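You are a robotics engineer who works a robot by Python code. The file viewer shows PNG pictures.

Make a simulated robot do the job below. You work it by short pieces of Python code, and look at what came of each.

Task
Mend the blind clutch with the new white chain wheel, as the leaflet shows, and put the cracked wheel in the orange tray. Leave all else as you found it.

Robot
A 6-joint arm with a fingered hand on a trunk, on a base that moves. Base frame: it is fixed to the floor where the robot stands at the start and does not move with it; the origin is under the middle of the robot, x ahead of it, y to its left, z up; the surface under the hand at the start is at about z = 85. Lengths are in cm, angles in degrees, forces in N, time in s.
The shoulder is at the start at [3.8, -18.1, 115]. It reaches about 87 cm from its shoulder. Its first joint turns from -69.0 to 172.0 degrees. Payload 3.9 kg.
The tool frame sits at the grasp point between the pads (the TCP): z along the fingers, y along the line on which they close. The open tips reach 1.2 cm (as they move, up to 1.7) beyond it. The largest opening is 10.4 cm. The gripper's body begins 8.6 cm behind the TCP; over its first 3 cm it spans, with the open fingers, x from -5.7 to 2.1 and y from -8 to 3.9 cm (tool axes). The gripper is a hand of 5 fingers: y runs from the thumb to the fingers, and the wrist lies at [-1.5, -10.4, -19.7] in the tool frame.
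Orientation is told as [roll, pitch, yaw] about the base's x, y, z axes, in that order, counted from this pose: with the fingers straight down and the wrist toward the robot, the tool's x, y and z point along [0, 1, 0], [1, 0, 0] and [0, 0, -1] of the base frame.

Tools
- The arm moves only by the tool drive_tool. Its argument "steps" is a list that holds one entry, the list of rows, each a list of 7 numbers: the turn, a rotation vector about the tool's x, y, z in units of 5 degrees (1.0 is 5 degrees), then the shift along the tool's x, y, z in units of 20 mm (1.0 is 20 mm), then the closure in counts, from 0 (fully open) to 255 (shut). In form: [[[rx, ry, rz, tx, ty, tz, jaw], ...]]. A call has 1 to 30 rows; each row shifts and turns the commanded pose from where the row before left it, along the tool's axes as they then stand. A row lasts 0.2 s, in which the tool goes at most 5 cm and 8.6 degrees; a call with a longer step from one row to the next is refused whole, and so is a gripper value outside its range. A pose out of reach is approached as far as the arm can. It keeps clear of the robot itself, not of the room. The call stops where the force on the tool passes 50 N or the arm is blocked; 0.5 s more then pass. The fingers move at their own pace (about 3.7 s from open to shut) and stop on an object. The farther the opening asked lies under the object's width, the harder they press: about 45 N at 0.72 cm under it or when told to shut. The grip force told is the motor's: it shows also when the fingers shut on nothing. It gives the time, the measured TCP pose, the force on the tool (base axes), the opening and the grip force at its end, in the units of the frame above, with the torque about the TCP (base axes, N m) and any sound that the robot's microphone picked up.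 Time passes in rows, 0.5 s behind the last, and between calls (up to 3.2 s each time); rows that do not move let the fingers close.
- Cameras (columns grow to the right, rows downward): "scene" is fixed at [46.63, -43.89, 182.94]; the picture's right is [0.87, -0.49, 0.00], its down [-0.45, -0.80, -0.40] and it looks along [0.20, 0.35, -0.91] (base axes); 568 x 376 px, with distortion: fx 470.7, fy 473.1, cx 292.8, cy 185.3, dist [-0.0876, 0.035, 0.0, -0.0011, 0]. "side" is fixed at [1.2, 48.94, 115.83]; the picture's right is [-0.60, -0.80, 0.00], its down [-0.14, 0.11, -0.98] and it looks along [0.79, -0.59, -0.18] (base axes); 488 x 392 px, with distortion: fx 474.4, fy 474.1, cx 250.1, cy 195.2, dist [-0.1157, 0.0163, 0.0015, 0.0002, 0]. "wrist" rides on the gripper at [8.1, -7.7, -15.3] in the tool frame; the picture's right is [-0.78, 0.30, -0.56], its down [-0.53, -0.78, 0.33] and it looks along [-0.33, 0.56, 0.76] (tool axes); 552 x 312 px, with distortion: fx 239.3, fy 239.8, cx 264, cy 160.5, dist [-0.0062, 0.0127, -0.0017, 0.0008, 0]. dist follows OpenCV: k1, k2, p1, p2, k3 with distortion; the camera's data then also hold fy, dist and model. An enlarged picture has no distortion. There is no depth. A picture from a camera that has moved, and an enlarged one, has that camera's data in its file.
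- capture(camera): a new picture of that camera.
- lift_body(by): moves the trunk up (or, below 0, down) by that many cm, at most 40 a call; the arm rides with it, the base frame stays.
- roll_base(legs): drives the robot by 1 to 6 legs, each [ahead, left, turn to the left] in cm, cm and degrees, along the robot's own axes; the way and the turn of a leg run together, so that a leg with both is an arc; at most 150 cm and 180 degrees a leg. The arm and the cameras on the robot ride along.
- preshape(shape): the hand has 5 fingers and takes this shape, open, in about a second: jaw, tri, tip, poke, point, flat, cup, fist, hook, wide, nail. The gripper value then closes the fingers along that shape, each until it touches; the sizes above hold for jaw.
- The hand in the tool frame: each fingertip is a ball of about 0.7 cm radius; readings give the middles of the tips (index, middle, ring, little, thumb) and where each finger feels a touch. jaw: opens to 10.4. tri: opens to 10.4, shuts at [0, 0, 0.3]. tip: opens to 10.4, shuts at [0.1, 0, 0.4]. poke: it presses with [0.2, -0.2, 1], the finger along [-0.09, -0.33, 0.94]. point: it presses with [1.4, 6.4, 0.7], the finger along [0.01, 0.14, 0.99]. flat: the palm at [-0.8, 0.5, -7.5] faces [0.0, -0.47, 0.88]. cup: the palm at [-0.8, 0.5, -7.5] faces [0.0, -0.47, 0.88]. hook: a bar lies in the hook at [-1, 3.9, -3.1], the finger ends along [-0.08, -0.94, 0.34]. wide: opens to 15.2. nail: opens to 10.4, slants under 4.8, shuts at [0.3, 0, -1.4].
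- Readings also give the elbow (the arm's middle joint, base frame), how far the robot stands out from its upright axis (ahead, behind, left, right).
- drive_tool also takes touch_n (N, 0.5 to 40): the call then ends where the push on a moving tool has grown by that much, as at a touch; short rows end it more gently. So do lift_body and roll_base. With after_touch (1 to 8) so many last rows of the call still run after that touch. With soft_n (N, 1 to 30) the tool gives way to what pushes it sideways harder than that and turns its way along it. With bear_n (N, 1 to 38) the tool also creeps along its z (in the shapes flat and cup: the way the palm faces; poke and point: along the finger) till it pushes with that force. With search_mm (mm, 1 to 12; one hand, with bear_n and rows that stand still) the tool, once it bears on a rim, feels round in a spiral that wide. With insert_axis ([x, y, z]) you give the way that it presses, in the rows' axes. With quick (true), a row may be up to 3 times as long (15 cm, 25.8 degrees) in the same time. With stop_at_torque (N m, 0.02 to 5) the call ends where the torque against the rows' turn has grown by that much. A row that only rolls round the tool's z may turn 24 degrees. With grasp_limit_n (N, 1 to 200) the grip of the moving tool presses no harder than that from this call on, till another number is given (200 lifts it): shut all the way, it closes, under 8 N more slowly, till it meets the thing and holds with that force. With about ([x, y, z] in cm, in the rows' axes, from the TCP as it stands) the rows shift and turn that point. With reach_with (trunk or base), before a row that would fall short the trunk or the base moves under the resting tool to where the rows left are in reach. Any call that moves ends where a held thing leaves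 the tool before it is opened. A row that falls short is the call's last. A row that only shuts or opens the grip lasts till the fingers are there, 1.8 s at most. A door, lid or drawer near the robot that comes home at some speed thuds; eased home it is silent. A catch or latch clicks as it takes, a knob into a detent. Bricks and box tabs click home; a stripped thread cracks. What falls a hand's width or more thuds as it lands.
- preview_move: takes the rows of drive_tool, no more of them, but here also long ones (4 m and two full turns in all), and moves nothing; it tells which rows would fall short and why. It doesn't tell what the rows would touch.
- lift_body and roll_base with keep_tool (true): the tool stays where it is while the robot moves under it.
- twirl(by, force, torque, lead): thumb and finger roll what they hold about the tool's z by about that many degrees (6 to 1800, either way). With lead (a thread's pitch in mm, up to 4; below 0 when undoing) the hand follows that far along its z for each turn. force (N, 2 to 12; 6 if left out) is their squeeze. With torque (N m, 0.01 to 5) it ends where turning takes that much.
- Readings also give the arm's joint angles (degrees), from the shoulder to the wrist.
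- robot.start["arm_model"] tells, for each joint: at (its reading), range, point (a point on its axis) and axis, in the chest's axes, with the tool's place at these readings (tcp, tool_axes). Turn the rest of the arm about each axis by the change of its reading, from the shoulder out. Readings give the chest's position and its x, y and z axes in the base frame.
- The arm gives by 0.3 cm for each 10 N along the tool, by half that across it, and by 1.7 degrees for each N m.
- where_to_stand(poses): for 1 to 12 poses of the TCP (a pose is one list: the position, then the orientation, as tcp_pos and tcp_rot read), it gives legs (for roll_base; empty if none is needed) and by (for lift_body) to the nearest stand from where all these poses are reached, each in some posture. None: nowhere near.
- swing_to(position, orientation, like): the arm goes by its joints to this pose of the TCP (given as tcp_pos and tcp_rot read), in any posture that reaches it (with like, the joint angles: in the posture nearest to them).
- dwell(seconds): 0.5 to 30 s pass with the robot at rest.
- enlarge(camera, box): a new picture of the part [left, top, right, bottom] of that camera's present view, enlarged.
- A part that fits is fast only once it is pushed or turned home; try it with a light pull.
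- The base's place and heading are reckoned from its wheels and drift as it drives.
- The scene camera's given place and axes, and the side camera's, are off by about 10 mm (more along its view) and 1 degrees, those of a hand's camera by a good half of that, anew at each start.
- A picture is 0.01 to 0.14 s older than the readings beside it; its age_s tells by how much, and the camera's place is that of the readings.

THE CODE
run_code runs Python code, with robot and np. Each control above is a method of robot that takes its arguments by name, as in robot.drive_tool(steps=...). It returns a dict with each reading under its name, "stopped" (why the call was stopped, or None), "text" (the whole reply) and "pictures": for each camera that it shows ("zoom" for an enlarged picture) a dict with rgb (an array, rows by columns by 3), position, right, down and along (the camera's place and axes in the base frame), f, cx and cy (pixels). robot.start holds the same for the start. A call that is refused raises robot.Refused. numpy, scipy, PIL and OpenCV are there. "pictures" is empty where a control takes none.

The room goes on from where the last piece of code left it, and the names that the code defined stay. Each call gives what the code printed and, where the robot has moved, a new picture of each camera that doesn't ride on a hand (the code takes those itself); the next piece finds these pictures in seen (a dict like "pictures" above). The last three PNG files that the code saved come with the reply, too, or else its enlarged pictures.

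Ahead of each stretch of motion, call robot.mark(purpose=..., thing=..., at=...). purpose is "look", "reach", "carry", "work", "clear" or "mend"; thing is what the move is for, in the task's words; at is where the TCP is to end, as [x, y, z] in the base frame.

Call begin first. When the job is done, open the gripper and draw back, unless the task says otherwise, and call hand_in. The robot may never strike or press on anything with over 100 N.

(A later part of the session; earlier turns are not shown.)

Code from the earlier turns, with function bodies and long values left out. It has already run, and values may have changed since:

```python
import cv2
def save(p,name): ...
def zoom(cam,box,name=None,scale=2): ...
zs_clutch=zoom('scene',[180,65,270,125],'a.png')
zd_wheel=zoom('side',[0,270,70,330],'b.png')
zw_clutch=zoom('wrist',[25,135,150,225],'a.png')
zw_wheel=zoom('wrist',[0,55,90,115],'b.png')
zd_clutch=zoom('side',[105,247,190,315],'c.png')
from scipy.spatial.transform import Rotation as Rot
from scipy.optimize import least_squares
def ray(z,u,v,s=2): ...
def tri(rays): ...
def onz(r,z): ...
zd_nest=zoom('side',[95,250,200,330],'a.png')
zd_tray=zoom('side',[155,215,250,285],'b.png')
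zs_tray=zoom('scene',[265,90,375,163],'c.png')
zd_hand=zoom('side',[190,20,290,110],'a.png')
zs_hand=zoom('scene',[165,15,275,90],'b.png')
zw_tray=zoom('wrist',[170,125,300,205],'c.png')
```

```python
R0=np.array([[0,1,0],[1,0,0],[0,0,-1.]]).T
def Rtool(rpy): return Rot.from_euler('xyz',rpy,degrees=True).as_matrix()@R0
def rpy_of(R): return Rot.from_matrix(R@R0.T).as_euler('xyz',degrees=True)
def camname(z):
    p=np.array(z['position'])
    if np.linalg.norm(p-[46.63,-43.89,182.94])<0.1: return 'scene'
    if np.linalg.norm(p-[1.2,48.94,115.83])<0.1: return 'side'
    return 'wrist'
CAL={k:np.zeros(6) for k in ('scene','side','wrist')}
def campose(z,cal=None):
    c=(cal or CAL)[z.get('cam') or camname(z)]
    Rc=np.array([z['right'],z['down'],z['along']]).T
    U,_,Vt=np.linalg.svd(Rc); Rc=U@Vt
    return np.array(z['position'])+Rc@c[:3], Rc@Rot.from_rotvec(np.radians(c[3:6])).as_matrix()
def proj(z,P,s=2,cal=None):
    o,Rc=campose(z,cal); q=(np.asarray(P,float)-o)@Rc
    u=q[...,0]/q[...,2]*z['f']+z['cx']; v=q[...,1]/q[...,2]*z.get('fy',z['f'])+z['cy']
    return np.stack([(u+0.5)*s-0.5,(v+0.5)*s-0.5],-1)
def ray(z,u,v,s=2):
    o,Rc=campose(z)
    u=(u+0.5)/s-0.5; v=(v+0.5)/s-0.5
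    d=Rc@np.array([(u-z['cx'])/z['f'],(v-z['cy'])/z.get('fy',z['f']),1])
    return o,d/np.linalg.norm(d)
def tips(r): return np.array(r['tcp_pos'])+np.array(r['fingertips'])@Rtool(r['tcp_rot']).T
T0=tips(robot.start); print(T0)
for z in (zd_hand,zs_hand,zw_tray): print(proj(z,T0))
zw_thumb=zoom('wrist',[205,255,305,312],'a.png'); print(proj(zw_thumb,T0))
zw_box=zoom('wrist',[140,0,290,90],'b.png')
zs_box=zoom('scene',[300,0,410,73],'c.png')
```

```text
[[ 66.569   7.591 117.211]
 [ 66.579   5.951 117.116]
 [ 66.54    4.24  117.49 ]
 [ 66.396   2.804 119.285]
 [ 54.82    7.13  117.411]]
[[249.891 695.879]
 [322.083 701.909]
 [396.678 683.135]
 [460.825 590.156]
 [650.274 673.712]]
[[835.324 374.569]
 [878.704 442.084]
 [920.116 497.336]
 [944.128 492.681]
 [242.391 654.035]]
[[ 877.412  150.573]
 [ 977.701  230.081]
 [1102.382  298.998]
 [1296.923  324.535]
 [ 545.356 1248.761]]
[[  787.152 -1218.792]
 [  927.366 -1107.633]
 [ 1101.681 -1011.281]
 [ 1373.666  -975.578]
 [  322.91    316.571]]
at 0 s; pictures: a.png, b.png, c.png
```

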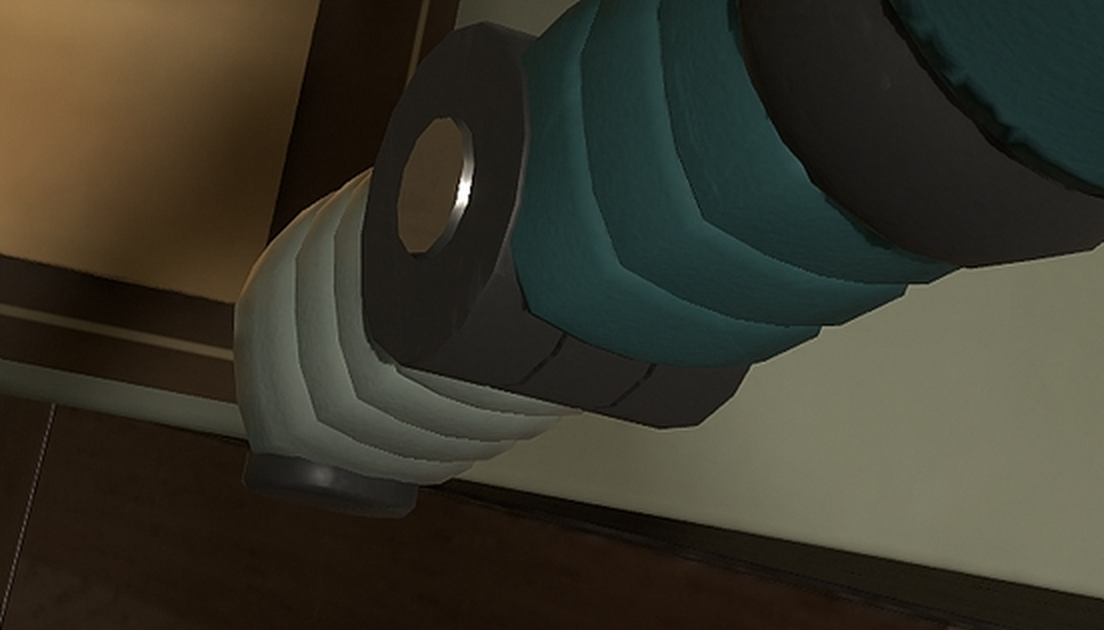

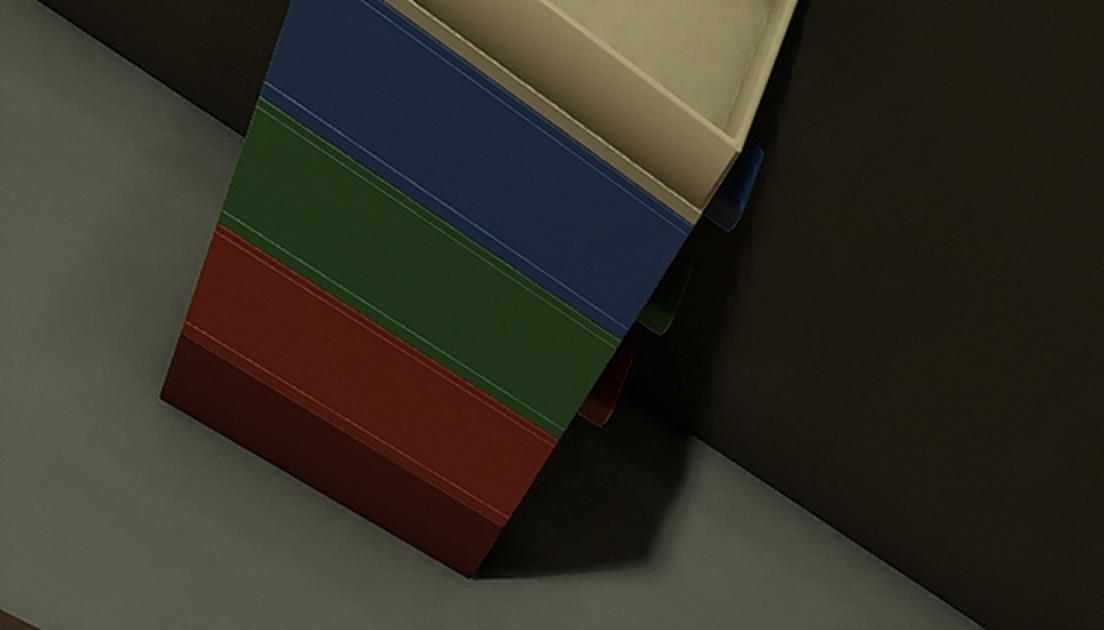

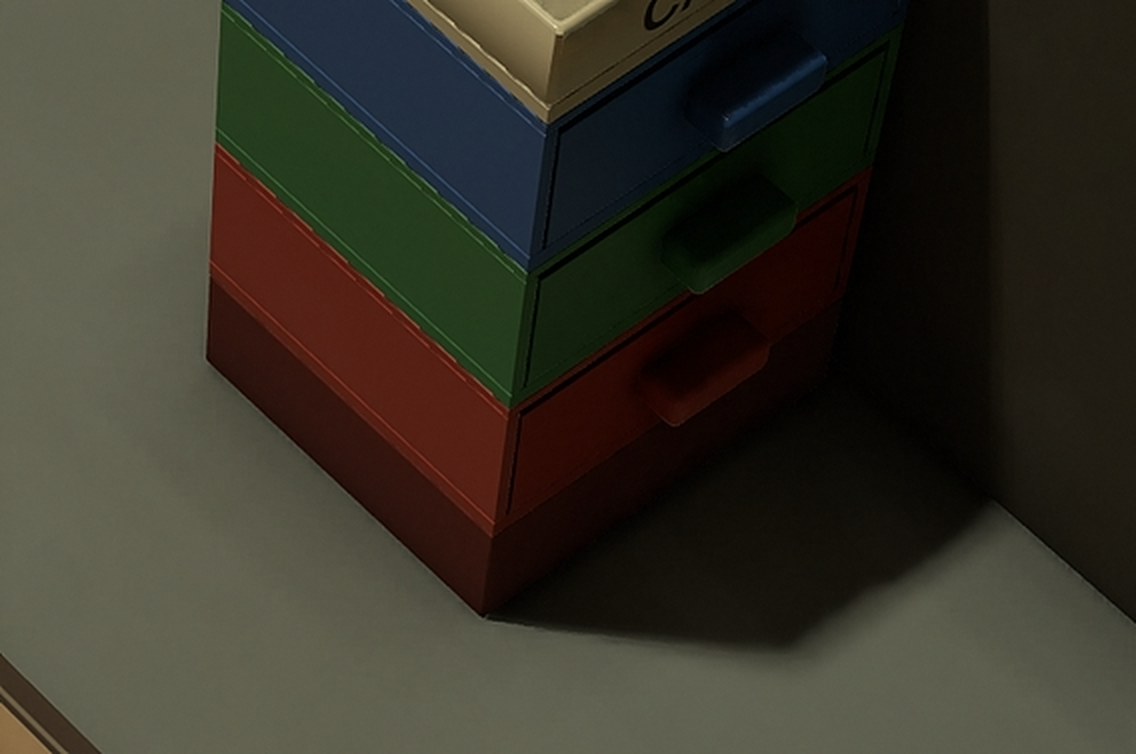

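```python
zd_box=zoom('side',[5,145,135,275],'a.png')
zd_corner=zoom('side',[245,225,355,310],'b.png')
zs_corner=zoom('scene',[230,150,360,236],'c.png')
```

```text
at 0 s; pictures: a.png, b.png, c.png
```

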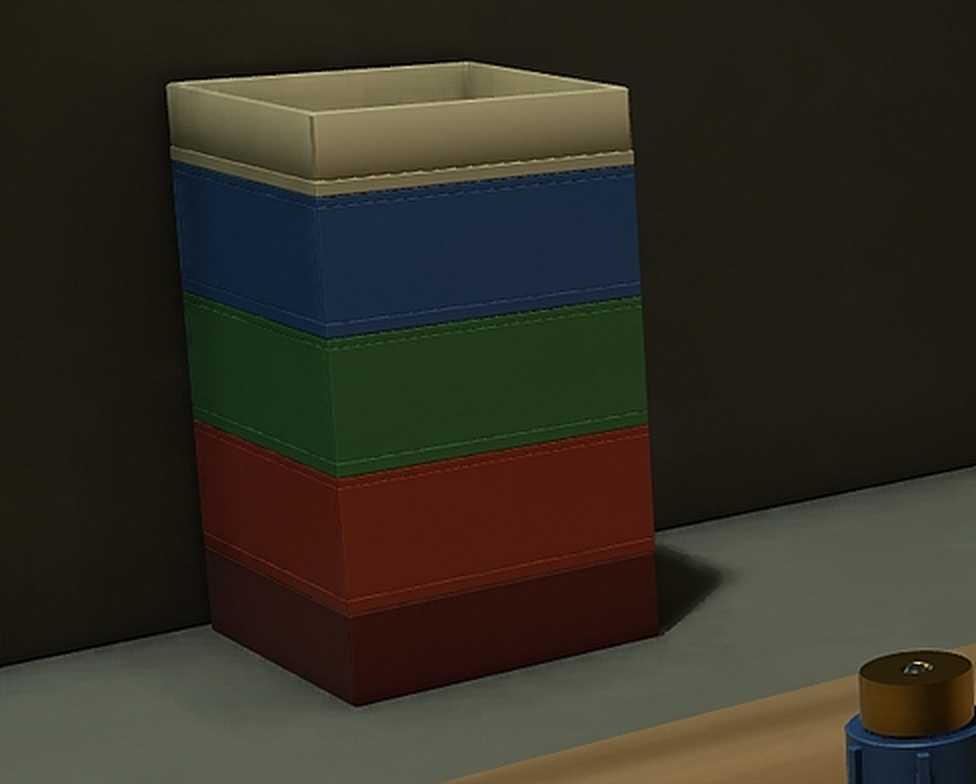

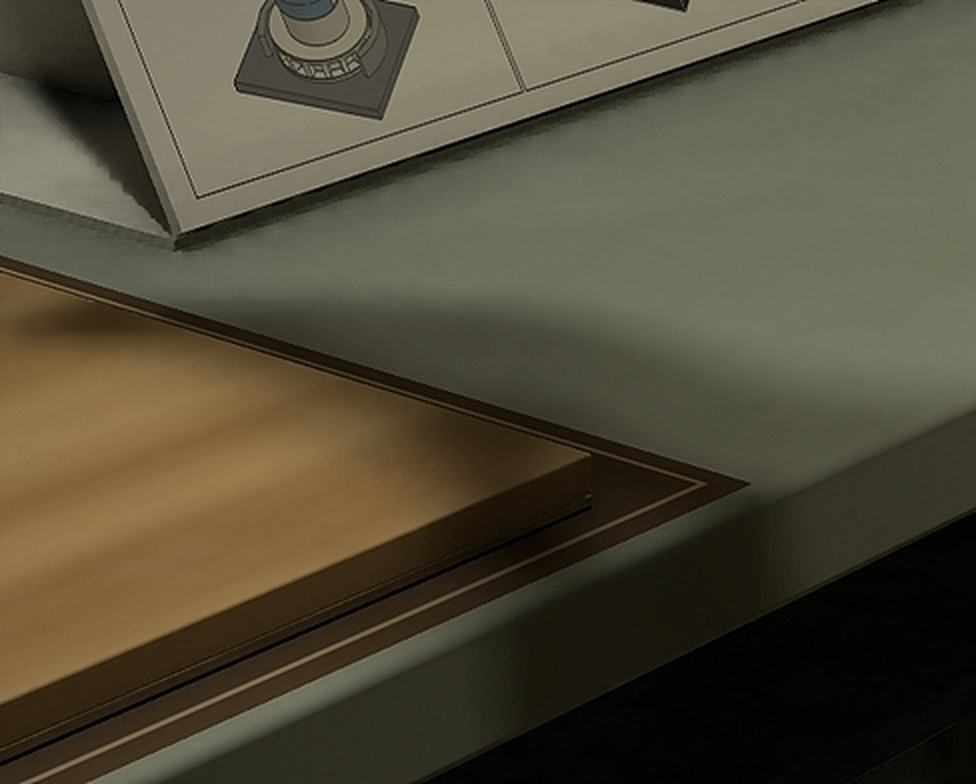

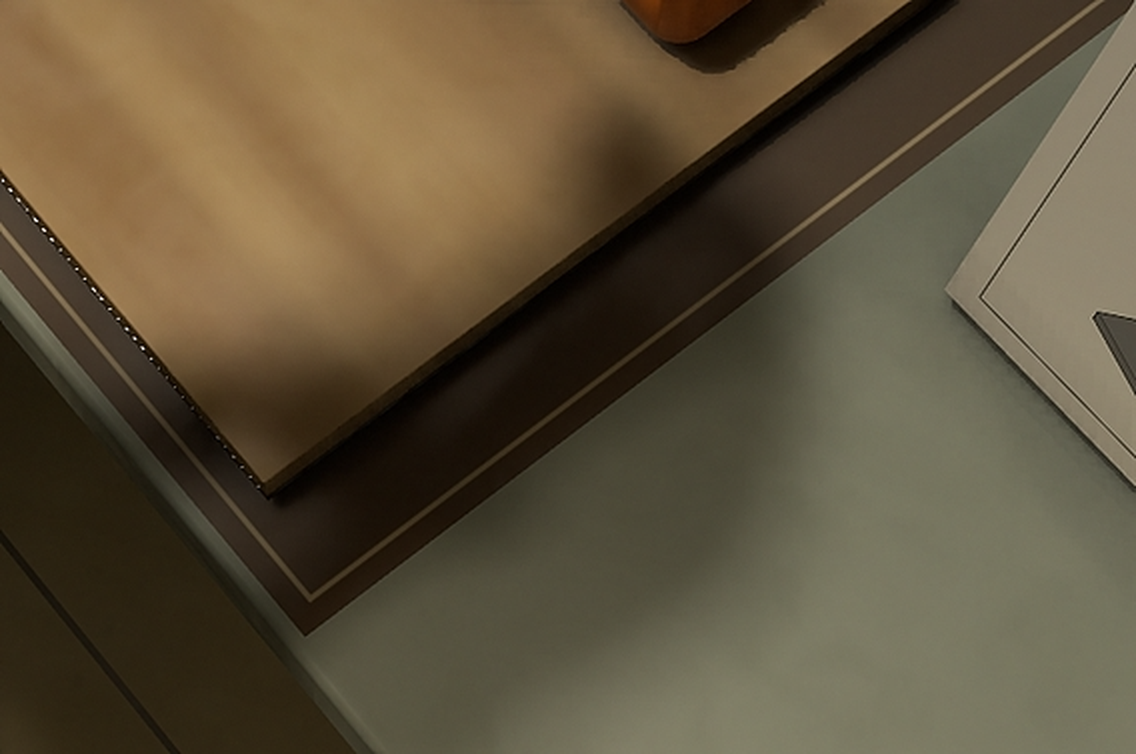

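```python
OBS=[]
def ob(n,z,u,v,s=1.5): OBS.append((n,z,u,v,s))
for n,u,v in [('A',586,105),('B',888,433),('C',503,692),('D',205,355),('C0',509,715),('nut',488,189)]: ob(n,zs_clutch,u,v)
for n,u,v in [('A',436,62),('B',892,233),('C',719,588),('D',179,440),('nut',576,240)]: ob(n,zw_clutch,u,v)
for n,u,v in [('A',53,478),('D',369,656),('C',897,460),('C0',898,510)]: ob(n,zd_nest,u,v)
ob('nut',zd_clutch,457,119)
ob('wh',zw_wheel,341,264); ob('wh',zd_wheel,346,321)
for n,u,v in [('bx1',160,398),('bx2',472,578),('bx3',737,152),('bx4',218,224),('bx5',558,439)]: ob(n,zw_box,u,v)
for n,u,v in [('bx1',206,358),('bx2',485,617),('bx3',557,33),('bx4',216,145),('bx5',511,408)]: ob(n,zs_box,u,v,2)
for n,u,v in [('bx1',357,706),('bx2',659,634),('bx3',629,87),('bx4',338,478),('bx5',648,425)]: ob(n,zd_box,u,v)
for n,u,v in [('brd',590,456),('mat',750,484),('matl',703,483),('lf',196,197)]: ob(n,zd_corner,u,v)
for n,u,v in [('brd',263,482),('mat',305,636),('matl',311,599),('lf',980,297)]: ob(n,zs_corner,u,v)
KNOWN={}
for i,(u,v) in enumerate([(254,654),(327,663),(397,644),(474,546),(660,641)]): ob('t0_%d'%i,zd_hand,u,v,5); KNOWN['t0_%d'%i]=T0[i]
ob('t0_4',zs_hand,280,645,6); ob('t0_3',zs_hand,980,460,10)
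ob('t0_0',zw_tray,885,162,5); ob('t0_1',zw_tray,990,240,5); ob('t0_4',zw_thumb,375,340,20)
LEVEL=[['A','B','C','D'],['bx1','bx2','mat'],['C0','brd'],['bx4','bx5']]
VERT=[('C','C0'),('bx1','bx4'),('bx2','bx5')]
def bundle(verbose=True):
    names=sorted({o[0] for o in OBS})
    P0=[KNOWN[n] if n in KNOWN else tri([ray(*o[1:4]) for o in OBS if o[0]==n])[0] for n in names]
    x0=np.concatenate([CAL['scene'],CAL['side'],CAL['wrist'],np.ravel(P0)])
    def unp(x): return {'scene':x[:6],'side':x[6:12],'wrist':x[12:18]},dict(zip(names,x[18:].reshape(-1,3)))
    def f(x):
        cal,P=unp(x); r=[]
        for n,z,u,v,s in OBS: r+=list((proj(z,P[n],cal=cal)-[u,v])/s)
        for n in KNOWN:
            if n in P: r+=list((P[n]-KNOWN[n])/0.06)
        for L in LEVEL:
            for n in L[1:]: r.append((P[n][2]-P[L[0]][2])/(0.15 if n=='mat' else 0.02))
        for a,b in VERT: r+=list((P[a][:2]-P[b][:2])/0.03)
        for k,sc in (('scene',1),('side',1),('wrist',0.55)): r+=list(cal[k]/(sc*np.array([0.7,0.7,1.2,0.7,0.7,0.7])))
        return np.array(r)
    s=least_squares(f,x0,loss='soft_l1',f_scale=2); cal,P=unp(s.x); CAL.update(cal)
    cov=np.linalg.inv(s.jac.T@s.jac); sd=np.sqrt(np.diag(cov))
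    if verbose:
        print(cal)
        for i,n in enumerate(names): print(n,P[n],sd[18+3*i:21+3*i],[ (camname(o[1])[:2],*np.round(proj(o[1],P[n])-o[2:4],1).tolist()) for o in OBS if o[0]==n])
    return P
P=bundle()
```

```text
{'scene': array([ 0.208,  0.008,  0.342, -0.325, -0.74 ,  0.492]), 'side': array([-0.352,  0.16 , -0.013, -0.396,  0.236, -0.4  ]), 'wrist': array([-0.123, -0.304, -0.043, -0.542, -0.045, -0.174])}
A [66.98  27.523 87.189] [0.155 0.161 0.235] [('sc', 0.2, -0.1), ('wr', -0.2, 0.3), ('si', 0.0, -0.3)]
B [68.581 17.592 87.188] [0.141 0.104 0.236] [('sc', 0.0, -0.3), ('wr', 0.1, 0.3)]
C [59.502 16.1   87.198] [0.116 0.099 0.234] [('sc', -0.3, 0.9), ('wr', -0.3, -1.0), ('si', -0.1, 0.6)]
C0 [59.498 16.109 86.331] [0.116 0.101 0.239] [('sc', 0.5, 1.3), ('si', -0.7, 0.2)]
D [57.859 26.012 87.184] [0.137 0.156 0.235] [('sc', -0.6, -1.6), ('wr', 0.5, 0.1), ('si', 0.6, 0.2)]
brd [57.82  -7.269 86.323] [0.128 0.138 0.239] [('si', -0.0, -1.0), ('sc', -0.4, -0.0)]
bx1 [94.317 27.804 85.209] [0.308 0.2   0.263] [('wr', -0.2, 0.4), ('sc', -0.8, 0.6), ('si', -0.7, -0.6)]
bx2 [96.137 17.017 85.21 ] [0.306 0.164 0.263] [('wr', -1.3, 0.4), ('sc', -0.9, -0.6), ('si', -0.1, -0.3)]
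bx3 [ 95.913  17.101 104.91 ] [0.289 0.158 0.139] [('wr', 0.5, -0.6), ('sc', -0.5, 0.6), ('si', -0.0, 0.5)]
bx4 [94.309 27.81  92.926] [0.306 0.199 0.21 ] [('wr', 0.5, 0.2), ('sc', 0.3, -2.6), ('si', 0.9, 1.1)]
bx5 [96.125 17.034 92.927] [0.305 0.163 0.21 ] [('wr', 0.4, 0.2), ('sc', 1.8, 1.5), ('si', -0.8, -0.5)]
lf [ 76.134 -12.009  86.308] [0.181 0.178 0.248] [('si', 0.3, 0.2), ('sc', 0.1, -0.4)]
mat [ 56.93  -10.996  85.155] [0.138 0.161 0.248] [('si', 0.5, 0.0), ('sc', 0.2, -0.6)]
matl [ 57.516 -10.224  85.17 ] [0.136 0.156 0.248] [('si', -0.0, -0.0), ('sc', -0.0, 0.0)]
nut [63.18  21.817 93.752] [0.119 0.122 0.187] [('sc', 0.4, 0.8), ('wr', -0.1, 1.2), ('si', -1.1, -0.6)]
t0_0 [ 66.552   7.616 117.205] [0.054 0.05  0.05 ] [('si', 2.8, 2.7), ('wr', 2.4, -2.2)]
t0_1 [ 66.578   5.951 117.116] [0.053 0.049 0.05 ] [('si', 2.5, 0.1), ('wr', -0.7, -1.4)]
t0_2 [ 66.56    4.269 117.495] [0.059 0.058 0.053] [('si', 5.2, 0.7)]
t0_3 [ 66.384   2.785 119.321] [0.056 0.056 0.056] [('si', -4.0, 4.4), ('sc', -1.1, 2.8)]
t0_4 [ 54.823   7.086 117.378] [0.055 0.057 0.053] [('si', 3.0, -2.7), ('sc', -0.4, -8.5), ('wr', -26.7, -6.0)]
wh [71.81  37.413 88.514] [0.197 0.226 0.229] [('wr', -0.1, -0.4), ('si', 0.3, 0.2)]
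at 0 s; pictures: none, as the robot has not moved
```

```python
ctr=(P['A']+P['B']+P['C']+P['D'])/4; print(ctr)
C=np.array([63.2,21.81])
def axis_meas(z,u,v,C):
    # closest approach of ray to vertical axis: signed lateral distance and height
    o,d=ray(z,u,v); t=((C-o[:2])@d[:2])/(d[:2]@d[:2]); p=o+t*d
    n=np.array([d[1],-d[0]]);n/=np.linalg.norm(n)
    return round(float((p[:2]-C)@n),3),round(float(p[2]),3)
def on_cyl(z,u,v,C,r):
    o,d=ray(z,u,v); a=d[:2]@d[:2]; b=(o[:2]-C)@d[:2]; c=(o[:2]-C)@(o[:2]-C)-r*r
    t=(-b-np.sqrt(max(b*b-a*c,0)))/a; p=o+t*d
    return round(float(np.degrees(np.arctan2(*(p[:2]-C)[::-1]))),1),round(float(p[2]),3)
for n,u,v in [('nutL',345,130),('nutR',565,112),('slvL',319,235),('slvR',595,215),('hubL',336,560),('hubR',601,540),('flL',259,575),('flR',678,545)]: print(n,axis_meas(zd_clutch,u,v,C))
for n,u,v,r in [('nut top',457,152,1.5),('nut bot',457,250,1.5),('slv top',457,267,1.9),('slv ring',440,470,1.9),('slv bot',450,520,1.9),('hub bot',465,603,1.85),('fl top',470,638,2.9),('fl bot',470,708,2.9),('rib top',468,287,2.1),('rib bot',472,464,2.1),('ribL',331,272,2.1),('ribR',593,252,2.1),('dogL',343,480,1.85),('dogR',378,490,1.9),('slotL',334,470,1.9)]: print(n,on_cyl(zd_clutch,u,v,C,r))
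for n,u,v,r in [('slot1',557,398,1.9),('slot2',597,373,1.9),('dog1',561,396,1.85),('dog2',593,378,1.85),('rib',461,322,2.1),('rib',560,307,2.1)]: print('scene',n,on_cyl(zs_clutch,u,v,C,r))
W=P['wh'][:2]
for n,u,v in [('hubL',183,360),('hubR',508,305),('flL',94,465),('flR',607,385),('holeL',286,331),('holeR',406,317)]: print(n,axis_meas(zd_wheel,u,v,W))
for n,u,v,r in [('hub top',350,376,1.85),('hub bot',355,469,1.85),('fl top',360,510,2.9),('fl bot',365,590,2.9)]: print(n,on_cyl(zd_wheel,u,v,W,r))
d1=tri([ray(zd_wheel,221,302),ray(zw_wheel,218,188)]);d2=tri([ray(zd_wheel,457,240),ray(zw_wheel,444,291)]);print(d1,d2,np.degrees(np.arctan2(*(d1[0]-d2[0])[1::-1])))
for u,v in [(175,206),(217,167),(269,190),(229,227)]: print(onz(ray(zw_wheel,u,v),88.95))
print('hole',[np.linalg.norm(onz(ray(zw_wheel,u,v),88.45)[:2]-W) for u,v in [(282,260),(403,275),(335,230),(350,306)]])
print('tray',tri([ray(zs_tray,437,610),ray(zw_tray,603,568),ray(zd_tray,847,323)]),tri([ray(zs_tray,148,303),ray(zw_tray,232,430),ray(zd_tray,428,447)]),tri([ray(zs_tray,493,55),ray(zw_tray,350,87),ray(zd_tray,80,323)]),tri([ray(zs_tray,790,349),ray(zw_tray,671,236),ray(zd_tray,493,221)]))
print('table edge',onz(ray(zs_corner,0,310),85),onz(ray(zs_corner,365,754),85), onz(ray(zd_corner,976,410),85),onz(ray(zd_corner,130,784),85))
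zs_base=zoom('scene',[0,130,370,376],'a.png')
zd_low=zoom('side',[150,220,488,392],'b.png')
```

```text
[63.23  21.807 87.19 ]
nutL (-1.399, 93.692)
nutR (1.391, 93.747)
slvL (-1.779, 92.303)
slvR (1.733, 92.32)
hubL (-1.734, 87.829)
hubR (1.679, 87.807)
flL (-2.715, 87.734)
flR (2.68, 87.675)
nut top (156.1, 93.785)
nut bot (154.4, 92.481)
slv top (154.5, 92.395)
slv ring (145.3, 89.682)
slv bot (148.4, 89.003)
hub bot (152.9, 87.844)
fl top (155.0, 87.814)
fl bot (154.3, 86.869)
rib top (158.1, 92.19)
rib bot (157.3, 89.822)
ribL (105.8, 92.248)
ribR (-151.7, 92.253)
dogL (97.3, 89.291)
dogR (119.3, 89.341)
slotL (93.2, 89.399)
scene slot1 (-97.3, 89.59)
scene slot2 (-69.5, 89.614)
scene dog1 (-94.5, 89.534)
scene dog2 (-72.0, 89.493)
scene rib (-136.8, 92.448)
scene rib (-84.5, 92.475)
hubL (-1.703, 88.377)
hubR (1.704, 88.409)
flL (-2.698, 87.314)
flR (2.688, 87.238)
holeL (-0.629, 88.514)
holeR (0.623, 88.45)
hub top (170.1, 88.558)
hub bot (169.0, 87.437)
fl top (169.8, 87.369)
fl bot (169.4, 86.409)
(array([71.604, 38.716, 89.14 ]), [0.01, 0.01]) (array([72.006, 36.107, 89.124]), [0.03, 0.03]) 98.75783932819476
[71.122 38.919 88.95 ]
[71.948 39.031 88.95 ]
[72.046 38.443 88.95 ]
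[71.254 38.344 88.95 ]
hole [np.float64(0.6206195045563345), np.float64(0.6498299962276255), np.float64(0.6012488333883106), np.float64(0.6611547052090829)]
tray (array([73.048, -2.032, 89.389]), [0.08, 0.13, 0.08]) (array([71.378,  8.107, 89.211]), [0.03, 0.03, 0.05]) (array([81.398,  9.794, 89.331]), [0.01, 0.03, 0.02]) (array([83.154, -0.266, 89.346]), [0.04, 0.12, 0.09])
table edge [54.317  0.892 85.   ] [ 56.756 -14.417  85.   ] [ 57.452 -18.533  85.   ] [53.497  7.81  85.   ]
at 0 s; pictures: a.png, b.png
```

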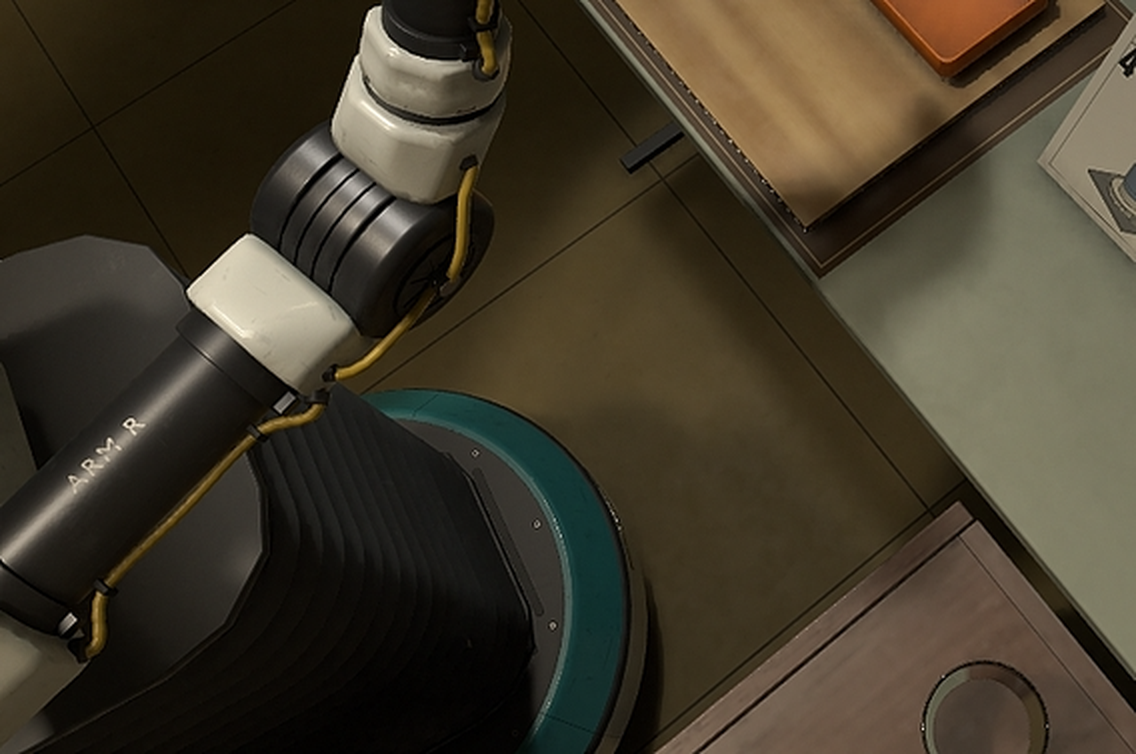

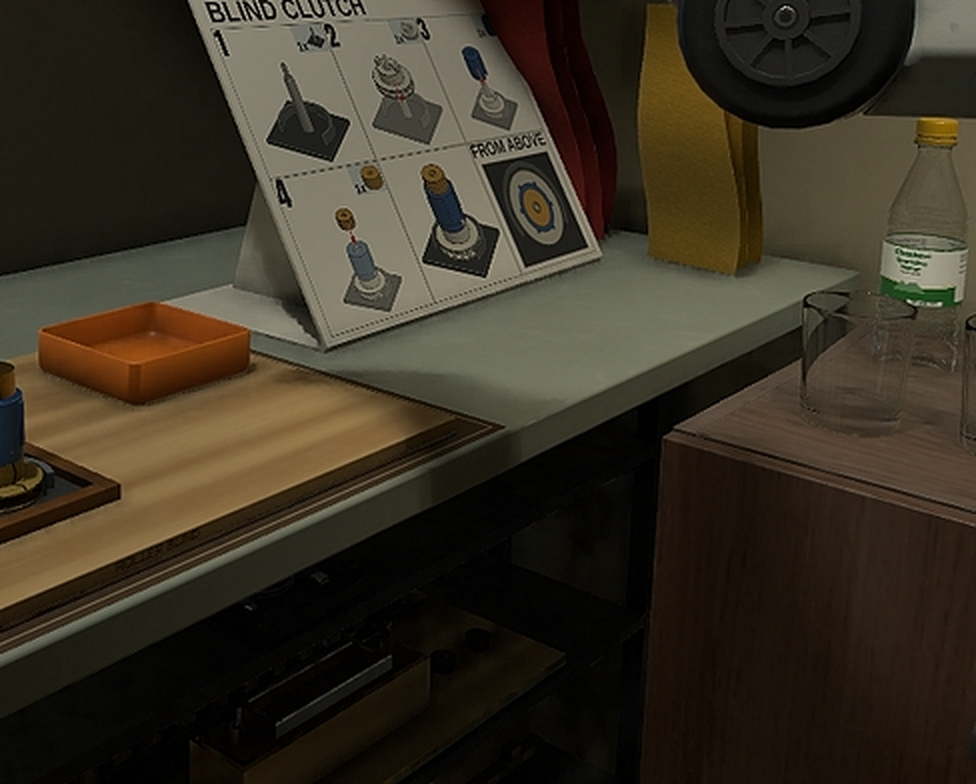

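```python
AM=robot.start['arm_model']; qa=np.array(AM['at']); QR=np.array(AM['range']); JP=np.array(AM['point']); JA=np.array(AM['axis'])
def fk_chest(q,all=False):
    R=np.eye(3); t=np.zeros(3); pts=[]
    for i in range(7):
        pts.append(R@JP[i]+t)
        if i==2: continue
        Ri=Rot.from_rotvec(JA[i]/np.linalg.norm(JA[i])*np.radians(q[i]-qa[i])).as_matrix()
        t=t+R@(JP[i]-Ri@JP[i]); R=R@Ri
    p=R@np.array(AM['tcp'])+t; Rt=R@np.array(AM['tool_axes']).T
    return (p,Rt,np.array(pts)) if all else (p,Rt)
ch_p=np.array(robot.start['chest position']); ch_R=np.array(robot.start['chest axes']).T
p,Rt=fk_chest(qa); print(ch_p+ch_R@p, rpy_of(ch_R@Rt))
idx=[0,1,3,4,5,6]
def ik(pos,R,cp,cR,q0):
    pc=cR.T@(np.array(pos)-cp); Rc=cR.T@R
    def f(x):
        q=np.zeros(7); q[idx]=x; p,Rt=fk_chest(q)
        return np.concatenate([p-pc,20*Rot.from_matrix(Rt@Rc.T).as_rotvec()])
    s=least_squares(f,np.array(q0)[idx],method='lm',max_nfev=200); q=np.zeros(7); q[idx]=s.x
    return q,np.linalg.norm(s.fun)
def chest(bx,by,h,dz=0):
    Rz=Rot.from_euler('z',h,degrees=True).as_matrix()
    return np.array([bx,by,dz])+Rz@(ch_p-[-0.36,-0.03,0]),Rz@ch_R
def margin(q): return np.minimum(q-QR[:,0],QR[:,1]-q)[idx]
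TG={'cl':[63.2,21.8,88.6],'clup':[63.2,21.8,100],'wh':[71.8,37.4,88.2],'tray':[77.2,3.9,88.6],'park':[63,9,87.5]}
print(robot.where_to_stand(poses=[v+[0,0,9] for v in TG.values()])['text'])
for st in [(15,30,9,0),(16,20,20,0),(17,10,35,0),(17,15,45,0),(17,5,45,0),(17,15,45,-10)]:
  for yaw in (9,):
    print(st,yaw)
    for n,v in TG.items():
        q,e=ik(v,Rtool([0,0,yaw]),*chest(*st),[50,0,0,70,160,80,-170]); print('  ',n,q.round(0),round(e,2),margin(q).min().round(0))
print(onz(ray(zs_base,625,165),0),onz(ray(zs_base,625,165),30),onz(ray(zs_base,625,165),60))
print(tri([ray(zs_base,958,501),ray(zd_low,667,435)]))
```

```text
[ 60.42    6.92  117.689] [ 0.011 -0.058 -0.006]
legs: [[7.5, 22.5, 0.0], [0.0, 0.0, 30.0]]
by: 10.0
(15, 30, 9, 0) 9
   cl [  25.   17.    0.  127.  197.  108. -169.] 0.0 -33.0
   clup [  45.   17.    0.  127.  201.  127. -167.] 0.0 -37.0
   wh [  36.  -18.    0.  104.  162.   96. -184.] 0.0 -12.0
   tray [  37.   42.    0.   88.  222.   82. -181.] 0.0 -58.0
   park [  14.   58.    0.  121.  229.   80. -154.] 0.0 -65.0
(16, 20, 20, 0) 9
   cl [  23.    7.    0.  133.  181.  114. -168.] 0.0 -17.0
   clup [  44.    8.    0.  134.  181.  135. -170.] 0.0 -20.0
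   wh [  37.  -19.    0.  102.  154.   96. -176.] 0.0 -4.0
   tray [  27.   52.    0.  102.  223.   83. -161.] 0.0 -59.0
   park [  12.   58.    0.  132.  221.   89. -136.] 0.0 -57.0
(17, 10, 35, 0) 9
   cl [  22.    6.    0.  135.  169.  118. -162.] 0.0 -5.0
   clup [  43.    6.    0.  137.  165.  139. -170.] 0.0 -24.0
   wh [  41.  -12.    0.   99.  153.   99. -163.] 0.0 9.0
   tray [  13.   72.    0.  112.  228.   77. -133.] 0.0 -64.0
   park [  10.   59.    0.  139.  216.  100. -119.] 0.0 -52.0
(17, 15, 45, 0) 9
   cl [  15.   53.    0.  139.  211.  112. -117.] 0.0 -47.0
   clup [  40.   51.    0.  138.  223.  132. -121.] 0.0 -59.0
   wh [  35.   13.    0.  112.  172.  109. -152.] 0.0 -8.0
   tray [  -7.   98.    0.  107.  239.   72. -115.] 7.18 -75.0
   park [-24. 124.   0. 147. 221.  73. -53.] 3.69 -57.0
(17, 5, 45, 0) 9
   cl [  24.   14.    0.  134.  172.  121. -151.] 0.0 -8.0
   clup [  44.   14.    0.  135.  170.  141. -160.] 0.0 -26.0
   wh [  44.   -3.    0.   96.  156.  101. -155.] 0.0 8.0
   tray [  -7.   99.    0.  113.  237.   61. -106.] 0.84 -73.0
   park [   7.   67.    0.  140.  218.  101. -106.] 0.0 -54.0
(17, 15, 45, -10) 9
   cl [  37.   52.    0.  138.  222.  130. -120.] 0.0 -58.0
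   clup [  63.   17.    0.  148.  114.  168. -222.] 3.09 -53.0
   wh [  48.   13.    0.  113.  171.  123. -157.] 0.0 -8.0
   tray [  16.   95.    0.  103.  248.   90. -131.] 7.38 -84.0
   park [ 13. 107.   0. 144. 247.  92. -87.] 4.89 -83.0
[49.752 46.941  0.   ] [49.28  32.021 30.   ] [48.807 17.102 60.   ]
(array([ 57.974, -29.304,  80.153]), [0.11, 0.11])
at 0 s; pictures: scene, side
```

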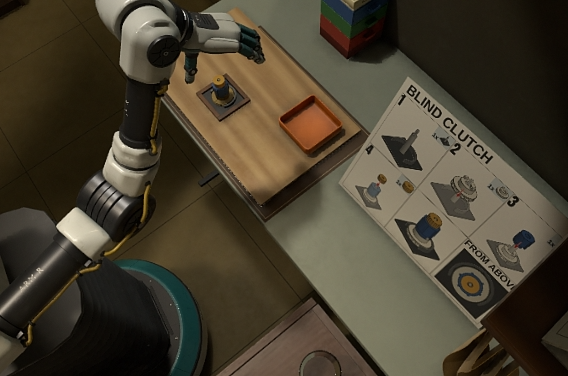

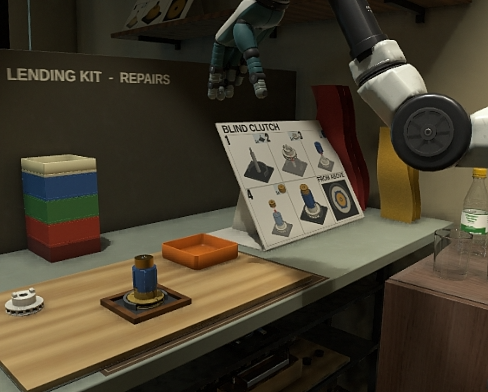

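```python
import time
JAn=JA/np.maximum(np.linalg.norm(JA,axis=1),1e-9)[:,None]
KK=[np.array([[0,-a[2],a[1]],[a[2],0,-a[0]],[-a[1],a[0],0]]) for a in JAn]; K2=[k@k for k in KK]
TA=np.array(AM['tool_axes']).T; TP=np.array(AM['tcp']); I3=np.eye(3)
def fkJ(q):
    R=I3; t=np.zeros(3); pts=[];ax=[]
    for i in idx:
        pts.append(R@JP[i]+t); ax.append(R@JAn[i]); a=np.radians(q[i]-qa[i])
        Ri=I3+np.sin(a)*KK[i]+(1-np.cos(a))*K2[i]
        t=t+R@(JP[i]-Ri@JP[i]); R=R@Ri
    p=R@TP+t; pts=np.array(pts); ax=np.array(ax)
    return p,R@TA,np.vstack([np.cross(ax,p-pts).T,20*ax.T]),pts
def ik(pos,R,cp,cR,q0):
    pc=cR.T@(np.array(pos)-cp); Rc=cR.T@R; q=np.array(q0,float)
    for it in range(40):
        p,Rt,J,_=fkJ(q); e=np.concatenate([pc-p,20*cv2.Rodrigues(Rc@Rt.T)[0].ravel()])
        if np.linalg.norm(e)<0.01: break
        dq=np.degrees(np.linalg.solve(J.T@J+0.5*np.eye(6),J.T@e)); m=np.abs(dq).max()
        q[idx]+=dq*min(1,20/m)
    return q,np.linalg.norm(e)
for st in [(7.5,22.5,30,10),(14,22,20,10),(14,22,20,18)]:
  for yaw in (-21,9,39,69):
    print(st,yaw)
    for n,v in TG.items():
        q,e=ik(v,Rtool([0,0,yaw]),*chest(*st),[50,0,0,70,160,80,-170]); q2,e2=ik(v,Rtool([0,0,yaw]),*chest(*st),[50,0,0,70,0,-80,0]); print('  %5s'%n,q[idx].round(0),round(e,1),margin(q).min().round(0),'|',q2[idx].round(0),round(e2,1),margin(q2).min().round(0))
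```

```text
(7.5, 22.5, 30, 10) -21
     cl [  18.   22.  116.  174.  104. -132.] 0.0 -10.0 | [ 18.  -5. 108. -33. -93.  41.] 0.0 18.0
   clup [  31.   26.  123.  178.  123. -136.] 0.0 -14.0 | [  31.   -5.  115.  -36. -111.   30.] 0.0 4.0
     wh [  41.   -1.   81.  151.   91. -136.] 0.0 13.0 | [ 42. -14.  66. -42. -82.  55.] 0.0 9.0
   tray [  22.   52.   84.  205.   76. -133.] 0.0 -41.0 | [ 21.  35.  91.   6. -82.  49.] 0.0 33.0
   park [   2.   57.  116.  203.   88. -110.] 0.0 -39.0 | [  2.  25. 120.  -6. -94.  56.] 0.0 21.0
(7.5, 22.5, 30, 10) 9
     cl [  13.   36.  114.  200.   86. -148.] 0.0 -36.0 | [ 13.   5. 117.  -8. -89.  19.] 0.0 26.0
   clup [  27.   42.  120.  209.  103. -146.] 0.0 -45.0 | [  27.    6.  124.   -7. -111.   16.] 0.0 4.0
     wh [  37.    7.   85.  175.   81. -162.] 0.0 -11.0 | [ 37. -10.  79. -23. -76.  22.] 0.0 13.0
   tray [  16.   59.   77.  230.   57. -168.] 0.0 -66.0 | [ 15.  46.  94.  31. -68.  25.] 0.0 47.0
   park [ -10.   75.  112.  221.   55. -126.] 0.0 -57.0 | [-11.  48. 124.  19. -71.  49.] 0.0 20.0
(7.5, 22.5, 30, 10) 39
     cl [  12.   44.  106.  225.   70. -178.] 0.0 -61.0 | [ 11.  21. 119.  23. -85.   2.] 0.0 25.0
   clup [  24.   52.  112.  233.   84. -171.] 0.0 -69.0 | [  23.   27.  128.   31. -103.   11.] 0.0 12.0
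     wh [  38.   14.   78.  200.   74. -192.] 0.0 -36.0 | [ 38.  -3.  83.   3. -78.  -8.] 0.0 20.0
   tray [  20.   57.   64.  255.   58. -217.] 0.0 -91.0 | [ 17.  53.  87.  60. -63. -12.] 0.0 52.0
   park [ -22.   86.  101.  257.   27. -174.] 0.0 -93.0 | [-28.  80. 120.  37. -34.  42.] 0.2 24.0
(7.5, 22.5, 30, 10) 69
     cl [  16.   43.   93.  246.   72. -218.] 0.0 -82.0 | [ 14.  32. 114.  51. -84. -22.] 0.0 30.0
   clup [  26.   50.  100.  251.   84. -207.] 0.0 -87.0 | [ 24.  41. 122.  62. -94.  -9.] 0.0 21.0
     wh [  44.   17.   63.  220.   76. -227.] 0.0 -56.0 | [ 43.   4.  78.  27. -85. -36.] 0.0 27.0
   tray [  36.   51.   43.  259.   78. -259.] 0.0 -95.0 | [ 32.  50.  70.  74. -80. -54.] 0.0 35.0
   park [  -8.   69.   89.  280.   50. -235.] 0.0 -116.0 | [-16.  79. 113.  85. -39. -24.] 0.0 31.0
(14, 22, 20, 10) -21
     cl [  12.   -4.  125.  153.   99. -152.] 0.0 11.0 | [ 13. -29. 110. -50. -81.  28.] 0.0 -6.0
   clup [  26.   -6.  134.  146.  119. -164.] 0.0 -4.0 | [ 27. -33. 117. -57. -96.  16.] 0.0 -10.0
     wh [  34.  -21.   89.  136.   87. -144.] 0.0 2.0 | [ 36. -31.  69. -56. -78.  52.] 0.0 -8.0
   tray [  24.   39.   97.  195.   85. -139.] 0.0 -31.0 | [ 23.  17.  98.  -7. -87.  39.] 0.0 28.0
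   park [   5.   36.  126.  188.   98. -127.] 0.0 -24.0 | [  5.  -2. 122. -25. -91.  33.] 0.0 21.0
(14, 22, 20, 10) 9
     cl [  11.   13.  123.  185.   92. -164.] 0.0 -21.0 | [ 11. -21. 119. -25. -85.  -1.] 0.0 2.0
   clup [  27.   16.  130.  190.  114. -163.] 0.0 -26.0 | [  27.  -25.  125.  -32. -105.   -8.] 0.0 -2.0
     wh [  31.  -12.   93.  161.   81. -171.] 0.0 1.0 | [ 32. -29.  81. -37. -72.  15.] 0.0 -6.0
   tray [  20.   46.   90.  219.   68. -168.] 0.0 -55.0 | [ 19.  28. 103.  20. -79.  16.] 0.0 36.0
   park [  -1.   52.  121.  212.   73. -143.] 0.0 -48.0 | [ -1.  15. 129.   4. -86.  19.] 0.0 15.0
(14, 22, 20, 10) 39
     cl [  13.   25.  115.  213.   82. -187.] 0.0 -49.0 | [ 13.  -7. 123.   5. -94. -18.] 0.0 16.0
   clup [  27.   28.  121.  219.  101. -178.] 0.0 -55.0 | [  28.   -9.  130.    3. -116.  -16.] 0.0 -1.0
     wh [  33.   -3.   87.  188.   79. -197.] 0.0 -25.0 | [ 33. -22.  87. -11. -79. -16.] 0.0 1.0
   tray [  23.   47.   78.  243.   66. -211.] 0.0 -79.0 | [ 21.  37.  98.  47. -75. -13.] 0.0 40.0
   park [  -3.   59.  111.  239.   55. -181.] 0.0 -75.0 | [ -4.  37. 129.  36. -74.   5.] 0.0 15.0
(14, 22, 20, 10) 69
     cl [  18.   27.  103.  233.   84. -219.] 0.0 -69.0 | [  17.    6.  119.   34. -101.  -34.] 0.0 14.0
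   clup [  30.   30.  109.  238.   99. -207.] 0.0 -74.0 | [  29.    9.  128.   41. -117.  -20.] 0.0 -2.0
     wh [  39.    2.   74.  209.   82. -227.] 0.0 -55.0 | [ 39. -14.  83.  13. -89. -41.] 0.0 9.0
   tray [  33.   43.   61.  252.   81. -250.] 0.0 -88.0 | [ 30.  38.  85.  65. -86. -48.] 0.0 29.0
   park [   3.   53.   99.  259.   66. -227.] 0.0 -95.0 | [  0.  47. 122.  65. -72. -25.] 0.0 22.0
(14, 22, 20, 18) -21
     cl [   7.   -3.  115.  154.   86. -145.] 0.0 10.0 | [  7. -24. 101. -47. -71.  38.] 0.0 -1.0
   clup [  15.   -4.  128.  152.  105. -155.] 0.0 10.0 | [ 16. -31. 113. -52. -86.  24.] 0.0 -8.0
     wh [  32.  -18.   78.  138.   77. -136.] 0.0 5.0 | [ 33. -27.  58. -56. -68.  62.] 0.0 -4.0
   tray [  20.   33.   88.  189.   74. -139.] 0.0 -25.0 | [ 20.  14.  88. -10. -73.  42.] 0.0 37.0
   park [  -1.   29.  117.  180.   84. -129.] 0.0 -16.0 | [ -1.  -1. 112. -25. -77.  40.] 0.0 22.0
(14, 22, 20, 18) 9
     cl [   5.   11.  114.  182.   77. -165.] 0.0 -18.0 | [  5. -18. 110. -22. -71.   5.] 0.0 5.0
   clup [  15.   14.  126.  186.   99. -164.] 0.0 -22.0 | [ 15. -23. 122. -27. -91.  -3.] 0.0 0.0
     wh [  28.  -11.   83.  162.   69. -167.] 0.0 2.0 | [ 28. -25.  71. -36. -60.  22.] 0.0 -2.0
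   tray [  17.   40.   81.  215.   58. -173.] 0.0 -51.0 | [ 16.  23.  92.  16. -66.  13.] 0.0 46.0
   park [  -5.   41.  112.  204.   63. -151.] 0.0 -40.0 | [ -5.  11. 118.   1. -71.  17.] 0.0 26.0
(14, 22, 20, 18) 39
     cl [   7.   20.  105.  210.   69. -194.] 0.0 -46.0 | [  7.  -6. 113.   7. -79. -20.] 0.0 17.0
   clup [  16.   26.  117.  215.   88. -184.] 0.0 -51.0 | [  16.   -8.  126.    4. -101.  -18.] 0.0 14.0
     wh [  30.   -3.   77.  189.   66. -200.] 0.0 -28.0 | [ 30. -19.  77.  -8. -66. -16.] 0.0 4.0
   tray [  21.   41.   68.  242.   58. -220.] 0.0 -78.0 | [ 19.  31.  88.  44. -67. -21.] 0.0 48.0
   park [  -5.   46.  101.  234.   51. -194.] 0.0 -70.0 | [ -6.  26. 118.  31. -66.  -7.] 0.0 26.0
(14, 22, 20, 18) 69
     cl [  13.   23.   93.  230.   75. -229.] 0.0 -66.0 | [ 12.   5. 110.  32. -88. -42.] 0.0 27.0
   clup [  21.   28.  105.  234.   89. -215.] 0.0 -70.0 | [  20.    7.  123.   35. -106.  -30.] 0.0 9.0
     wh [  36.    2.   63.  211.   70. -234.] 0.0 -62.0 | [ 36. -12.  73.  15. -77. -45.] 0.0 11.0
   tray [  32.   38.   50.  250.   74. -260.] 0.0 -88.0 | [ 29.  33.  74.  61. -80. -58.] 0.0 35.0
   park [   2.   43.   89.  254.   63. -238.] 0.0 -90.0 | [  0.  35. 112.  58. -72. -38.] 0.0 32.0
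at 0 s; pictures: none, as the robot has not moved
```

```python
TG2=[([63.2,21.8,88.6],69),([63.2,21.8,99],69),([63.2,21.8,93.4],99),([63.2,21.8,93.4],39),([71.8,37.4,88.2],69),([71.8,37.4,98],69),([77.2,3.9,88.6],45),([62,8,87.5],69)]
res=[];t=time.time()
for bx in (4,8,12,15):
 for by in (4,8,12,16,20):
  for h in (25,35,45):
   for dz in (0,8,14):
    ms=[]
    for v,yaw in TG2:
        q,e=ik(v,Rtool([0,0,yaw]),*chest(bx,by,h,dz),[30,10,0,100,20,-80,0]); ms.append(margin(q).min() if e<0.1 else -99)
        if ms[-1]<5: break
    res.append((min(ms),bx,by,h,dz))
res.sort(reverse=True)
for r in res[:14]: print(np.round(r,1))
print([np.round(r,1) for r in res if r[4]==0][:5],time.time()-t)
for yaw in (20,45,69):
  for v in ([63.2,21.8,104],[61.5,12,110],[60.7,7,115],[58,5,108]):
    q,e=ik(v,Rtool([0,0,yaw]),*chest(-0.36,0,0,0),[50,10,0,70,20,-80,0]);q2,e2=ik(v,Rtool([0,0,yaw]),*chest(-0.36,0,0,12),[50,10,0,70,20,-80,0]); print(yaw,v,q[idx].round(0),round(e,1),q2[idx].round(0),round(e2,1))
```

```text
[24.5  4.   8.  45.  14. ]
[23.2  8.   8.  45.  14. ]
[21.4  4.   4.  45.  14. ]
[21.1  4.  20.  35.  14. ]
[18.8  8.   4.  45.  14. ]
[18.5  8.  16.  35.  14. ]
[17.5  4.  16.  35.  14. ]
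[15.5  4.  12.  35.  14. ]
[14.9  4.   8.  35.  14. ]
[14.8 12.   4.  45.  14. ]
[14.6  8.  12.  35.  14. ]
[14.  4.  4. 45.  8.]
[12.9  8.   4.  35.  14. ]
[12.8  8.   8.  35.  14. ]
[array([ 4.9, 12. ,  8. , 45. ,  0. ]), array([ 4.6,  8. , 16. , 25. ,  0. ]), array([ 4.5, 15. , 16. , 35. ,  0. ]), array([ 4.5,  8. , 12. , 25. ,  0. ]), array([ 4.3, 15. , 20. , 35. ,  0. ])] 0.6575839519500732
20 [63.2, 21.8, 104] [ 82. -43.  36. -21. -80.  16.] 0.0 [ 67. -43.  38. -29. -69.  14.] 0.0
20 [61.5, 12, 110] [  77.  -38.   63.  -20. -100.    3.] 0.0 [ 59. -41.  68. -27. -88.  -2.] 0.0
20 [60.7, 7, 115] [  82.  -33.   68.  -14. -109.    1.] 0.0 [ 63. -37.  77. -23. -99.  -6.] 0.0
20 [58, 5, 108] [  67.  -38.   83.  -23. -109.   -8.] 0.0 [ 49. -40.  87. -28. -95. -13.] 0.0
45 [63.2, 21.8, 104] [ 85. -38.  37.  -1. -81. -10.] 0.0 [ 70. -39.  39.  -8. -71. -14.] 0.0
45 [61.5, 12, 110] [  80.  -33.   63.    1. -103.  -16.] 0.0 [ 63. -35.  68.  -6. -94. -23.] 0.0
45 [60.7, 7, 115] [  84.  -27.   68.    7. -112.  -15.] 0.0 [  66.  -31.   76.   -2. -105.  -23.] 0.0
45 [58, 5, 108] [  69.  -31.   83.   -1. -115.  -22.] 0.0 [  53.  -33.   87.   -6. -104.  -30.] 0.0
69 [63.2, 21.8, 104] [102. -32.  10.  24. -74. -35.] 0.8 [ 87. -33.  13.  18. -67. -41.] 0.1
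69 [61.5, 12, 110] [  86.  -27.   54.   21. -105.  -33.] 0.0 [  69.  -29.   60.   13. -100.  -40.] 0.0
69 [60.7, 7, 115] [  89.  -22.   59.   26. -114.  -31.] 0.0 [  72.  -25.   69.   18. -110.  -38.] 0.0
69 [58, 5, 108] [  74.  -24.   78.   21. -120.  -34.] 0.0 [  58.  -26.   81.   14. -111.  -44.] 0.0
at 0 s; pictures: none, as the robot has not moved
```

```python
def seg_dev(q0,q1,cp,cR):
    ps=np.array([cp+cR@fkJ(q0+(q1-q0)*s)[0] for s in np.linspace(0,1,21)])
    a,b=ps[0],ps[-1]; t=np.clip((ps-a)@(b-a)/((b-a)@(b-a)),0,1)
    return np.linalg.norm(ps-(a+t[:,None]*(b-a)),axis=1).max(),ps
for dz in (0,14):
  cp,cR=chest(-0.36,0,0,dz)
  q0,e=ik([60.72,7.06,117.5],Rtool([0,0,0]),cp,cR,qa); print(dz,q0.round(0))
  for v,yaw in [([60,0,113],60),([50,-30,106],24),([55,-15,110],40)]:
    q1,e=ik(v,Rtool([0,0,yaw]),cp,cR,[50,10,0,70,20,-80,0]); d,ps=seg_dev(q0,q1,cp,cR); print(v,q1.round(0),d.round(1),ps[10])
# same family alternatives
res=[]
for bx in (4,8,12,15):
 for by in (0,4,8,12,16,20):
  for h in (15,25,35,45):
   for dz in (8,14,19):
    ms=[];ys=[]
    for vs in ([[63.2,21.8,88.6],[63.2,21.8,98]],[[71.8,37.4,88.2],[71.8,37.4,97]],[[77.2,3.9,88.6]],[[60,12,87.5]]):
        best=(-99,0)
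        for yaw in (-81,-66,-51,-36,-21,-6,9):
            m=99
            for v in vs:
                q,e=ik(v,Rtool([0,0,yaw]),*chest(bx,by,h,dz),[30,0,0,100,150,90,-140]); m=min(m,margin(q).min() if e<0.1 else -99)
            best=max(best,(m,yaw))
        ms.append(best[0]);ys.append(best[1])
        if best[0]<5: break
    res.append((min(ms),bx,by,h,dz,ys,np.round(ms)))
res.sort(key=lambda r:-r[0])
for r in res[:12]: print(r)
```

```text
0 [  86.  -23.    0.   71.  162.  115. -172.]
[60, 0, 113] [  81.  -17.    0.   75.   24. -120.  -27.] 34.7 [ 69.441   4.872 150.681]
[50, -30, 106] [  52.   35.    0.  118.   57. -118.    7.] 37.0 [ 65.151 -16.692 146.605]
[55, -15, 110] [  68.   -1.    0.  104.   29. -131.  -13.] 36.6 [ 64.883  -2.976 151.226]
14 [  62.  -27.    0.   86.  153.  105. -178.]
[60, 0, 113] [  62.  -20.    0.   83.   16. -113.  -36.] 32.5 [ 72.61    3.03  147.286]
[50, -30, 106] [ 29.  35.   0. 120.  49. -99.   1.] 31.9 [ 68.914 -18.35  139.366]
[55, -15, 110] [  48.   -2.    0.  109.   24. -118.  -22.] 33.8 [ 69.037  -5.294 146.785]
(np.float64(11.324870238471988), 4, 12, 25, 14, [-21, -6, -81, -36], array([13., 12., 15., 11.]))
(np.float64(8.814874975965042), 8, 8, 25, 19, [-6, 9, -81, -36], array([12.,  9., 15., 17.]))
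(np.float64(8.789434685420751), 8, 12, 25, 19, [-21, -6, -81, -51], array([13.,  9., 12., 16.]))
(np.float64(8.719338268558365), 12, 0, 35, 19, [-6, 9, -66, -21], array([ 9., 10., 11., 16.]))
(np.float64(8.664897046691891), 8, 16, 25, 19, [-21, -6, -81, -51], array([12., 12.,  9., 14.]))
(np.float64(8.262954450413005), 4, 16, 25, 14, [-21, -21, -81, -51], array([ 8., 12., 11.,  8.]))
(np.float64(8.250350621808764), 4, 16, 25, 19, [-36, -6, -66, -51], array([13., 11.,  8., 12.]))
(np.float64(8.167784317541154), 8, 8, 25, 14, [-6, 9, -66, -36], array([11.,  8., 13., 16.]))
(np.float64(8.111585479072367), 8, 12, 25, 14, [-21, -6, -81, -36], array([12.,  8., 11., 15.]))
(np.float64(8.038312464841662), 12, 12, 25, 19, [-6, 9, -81, -36], array([ 9.,  8., 11., 18.]))
(np.float64(7.923001374872115), 4, 20, 15, 19, [-36, -6, -51, -51], array([12.,  8.,  8., 17.]))
(np.float64(7.479384877283085), 4, 20, 15, 14, [-21, -6, -66, -51], array([11.,  7., 13., 15.]))
at 0 s; pictures: none, as the robot has not moved
```

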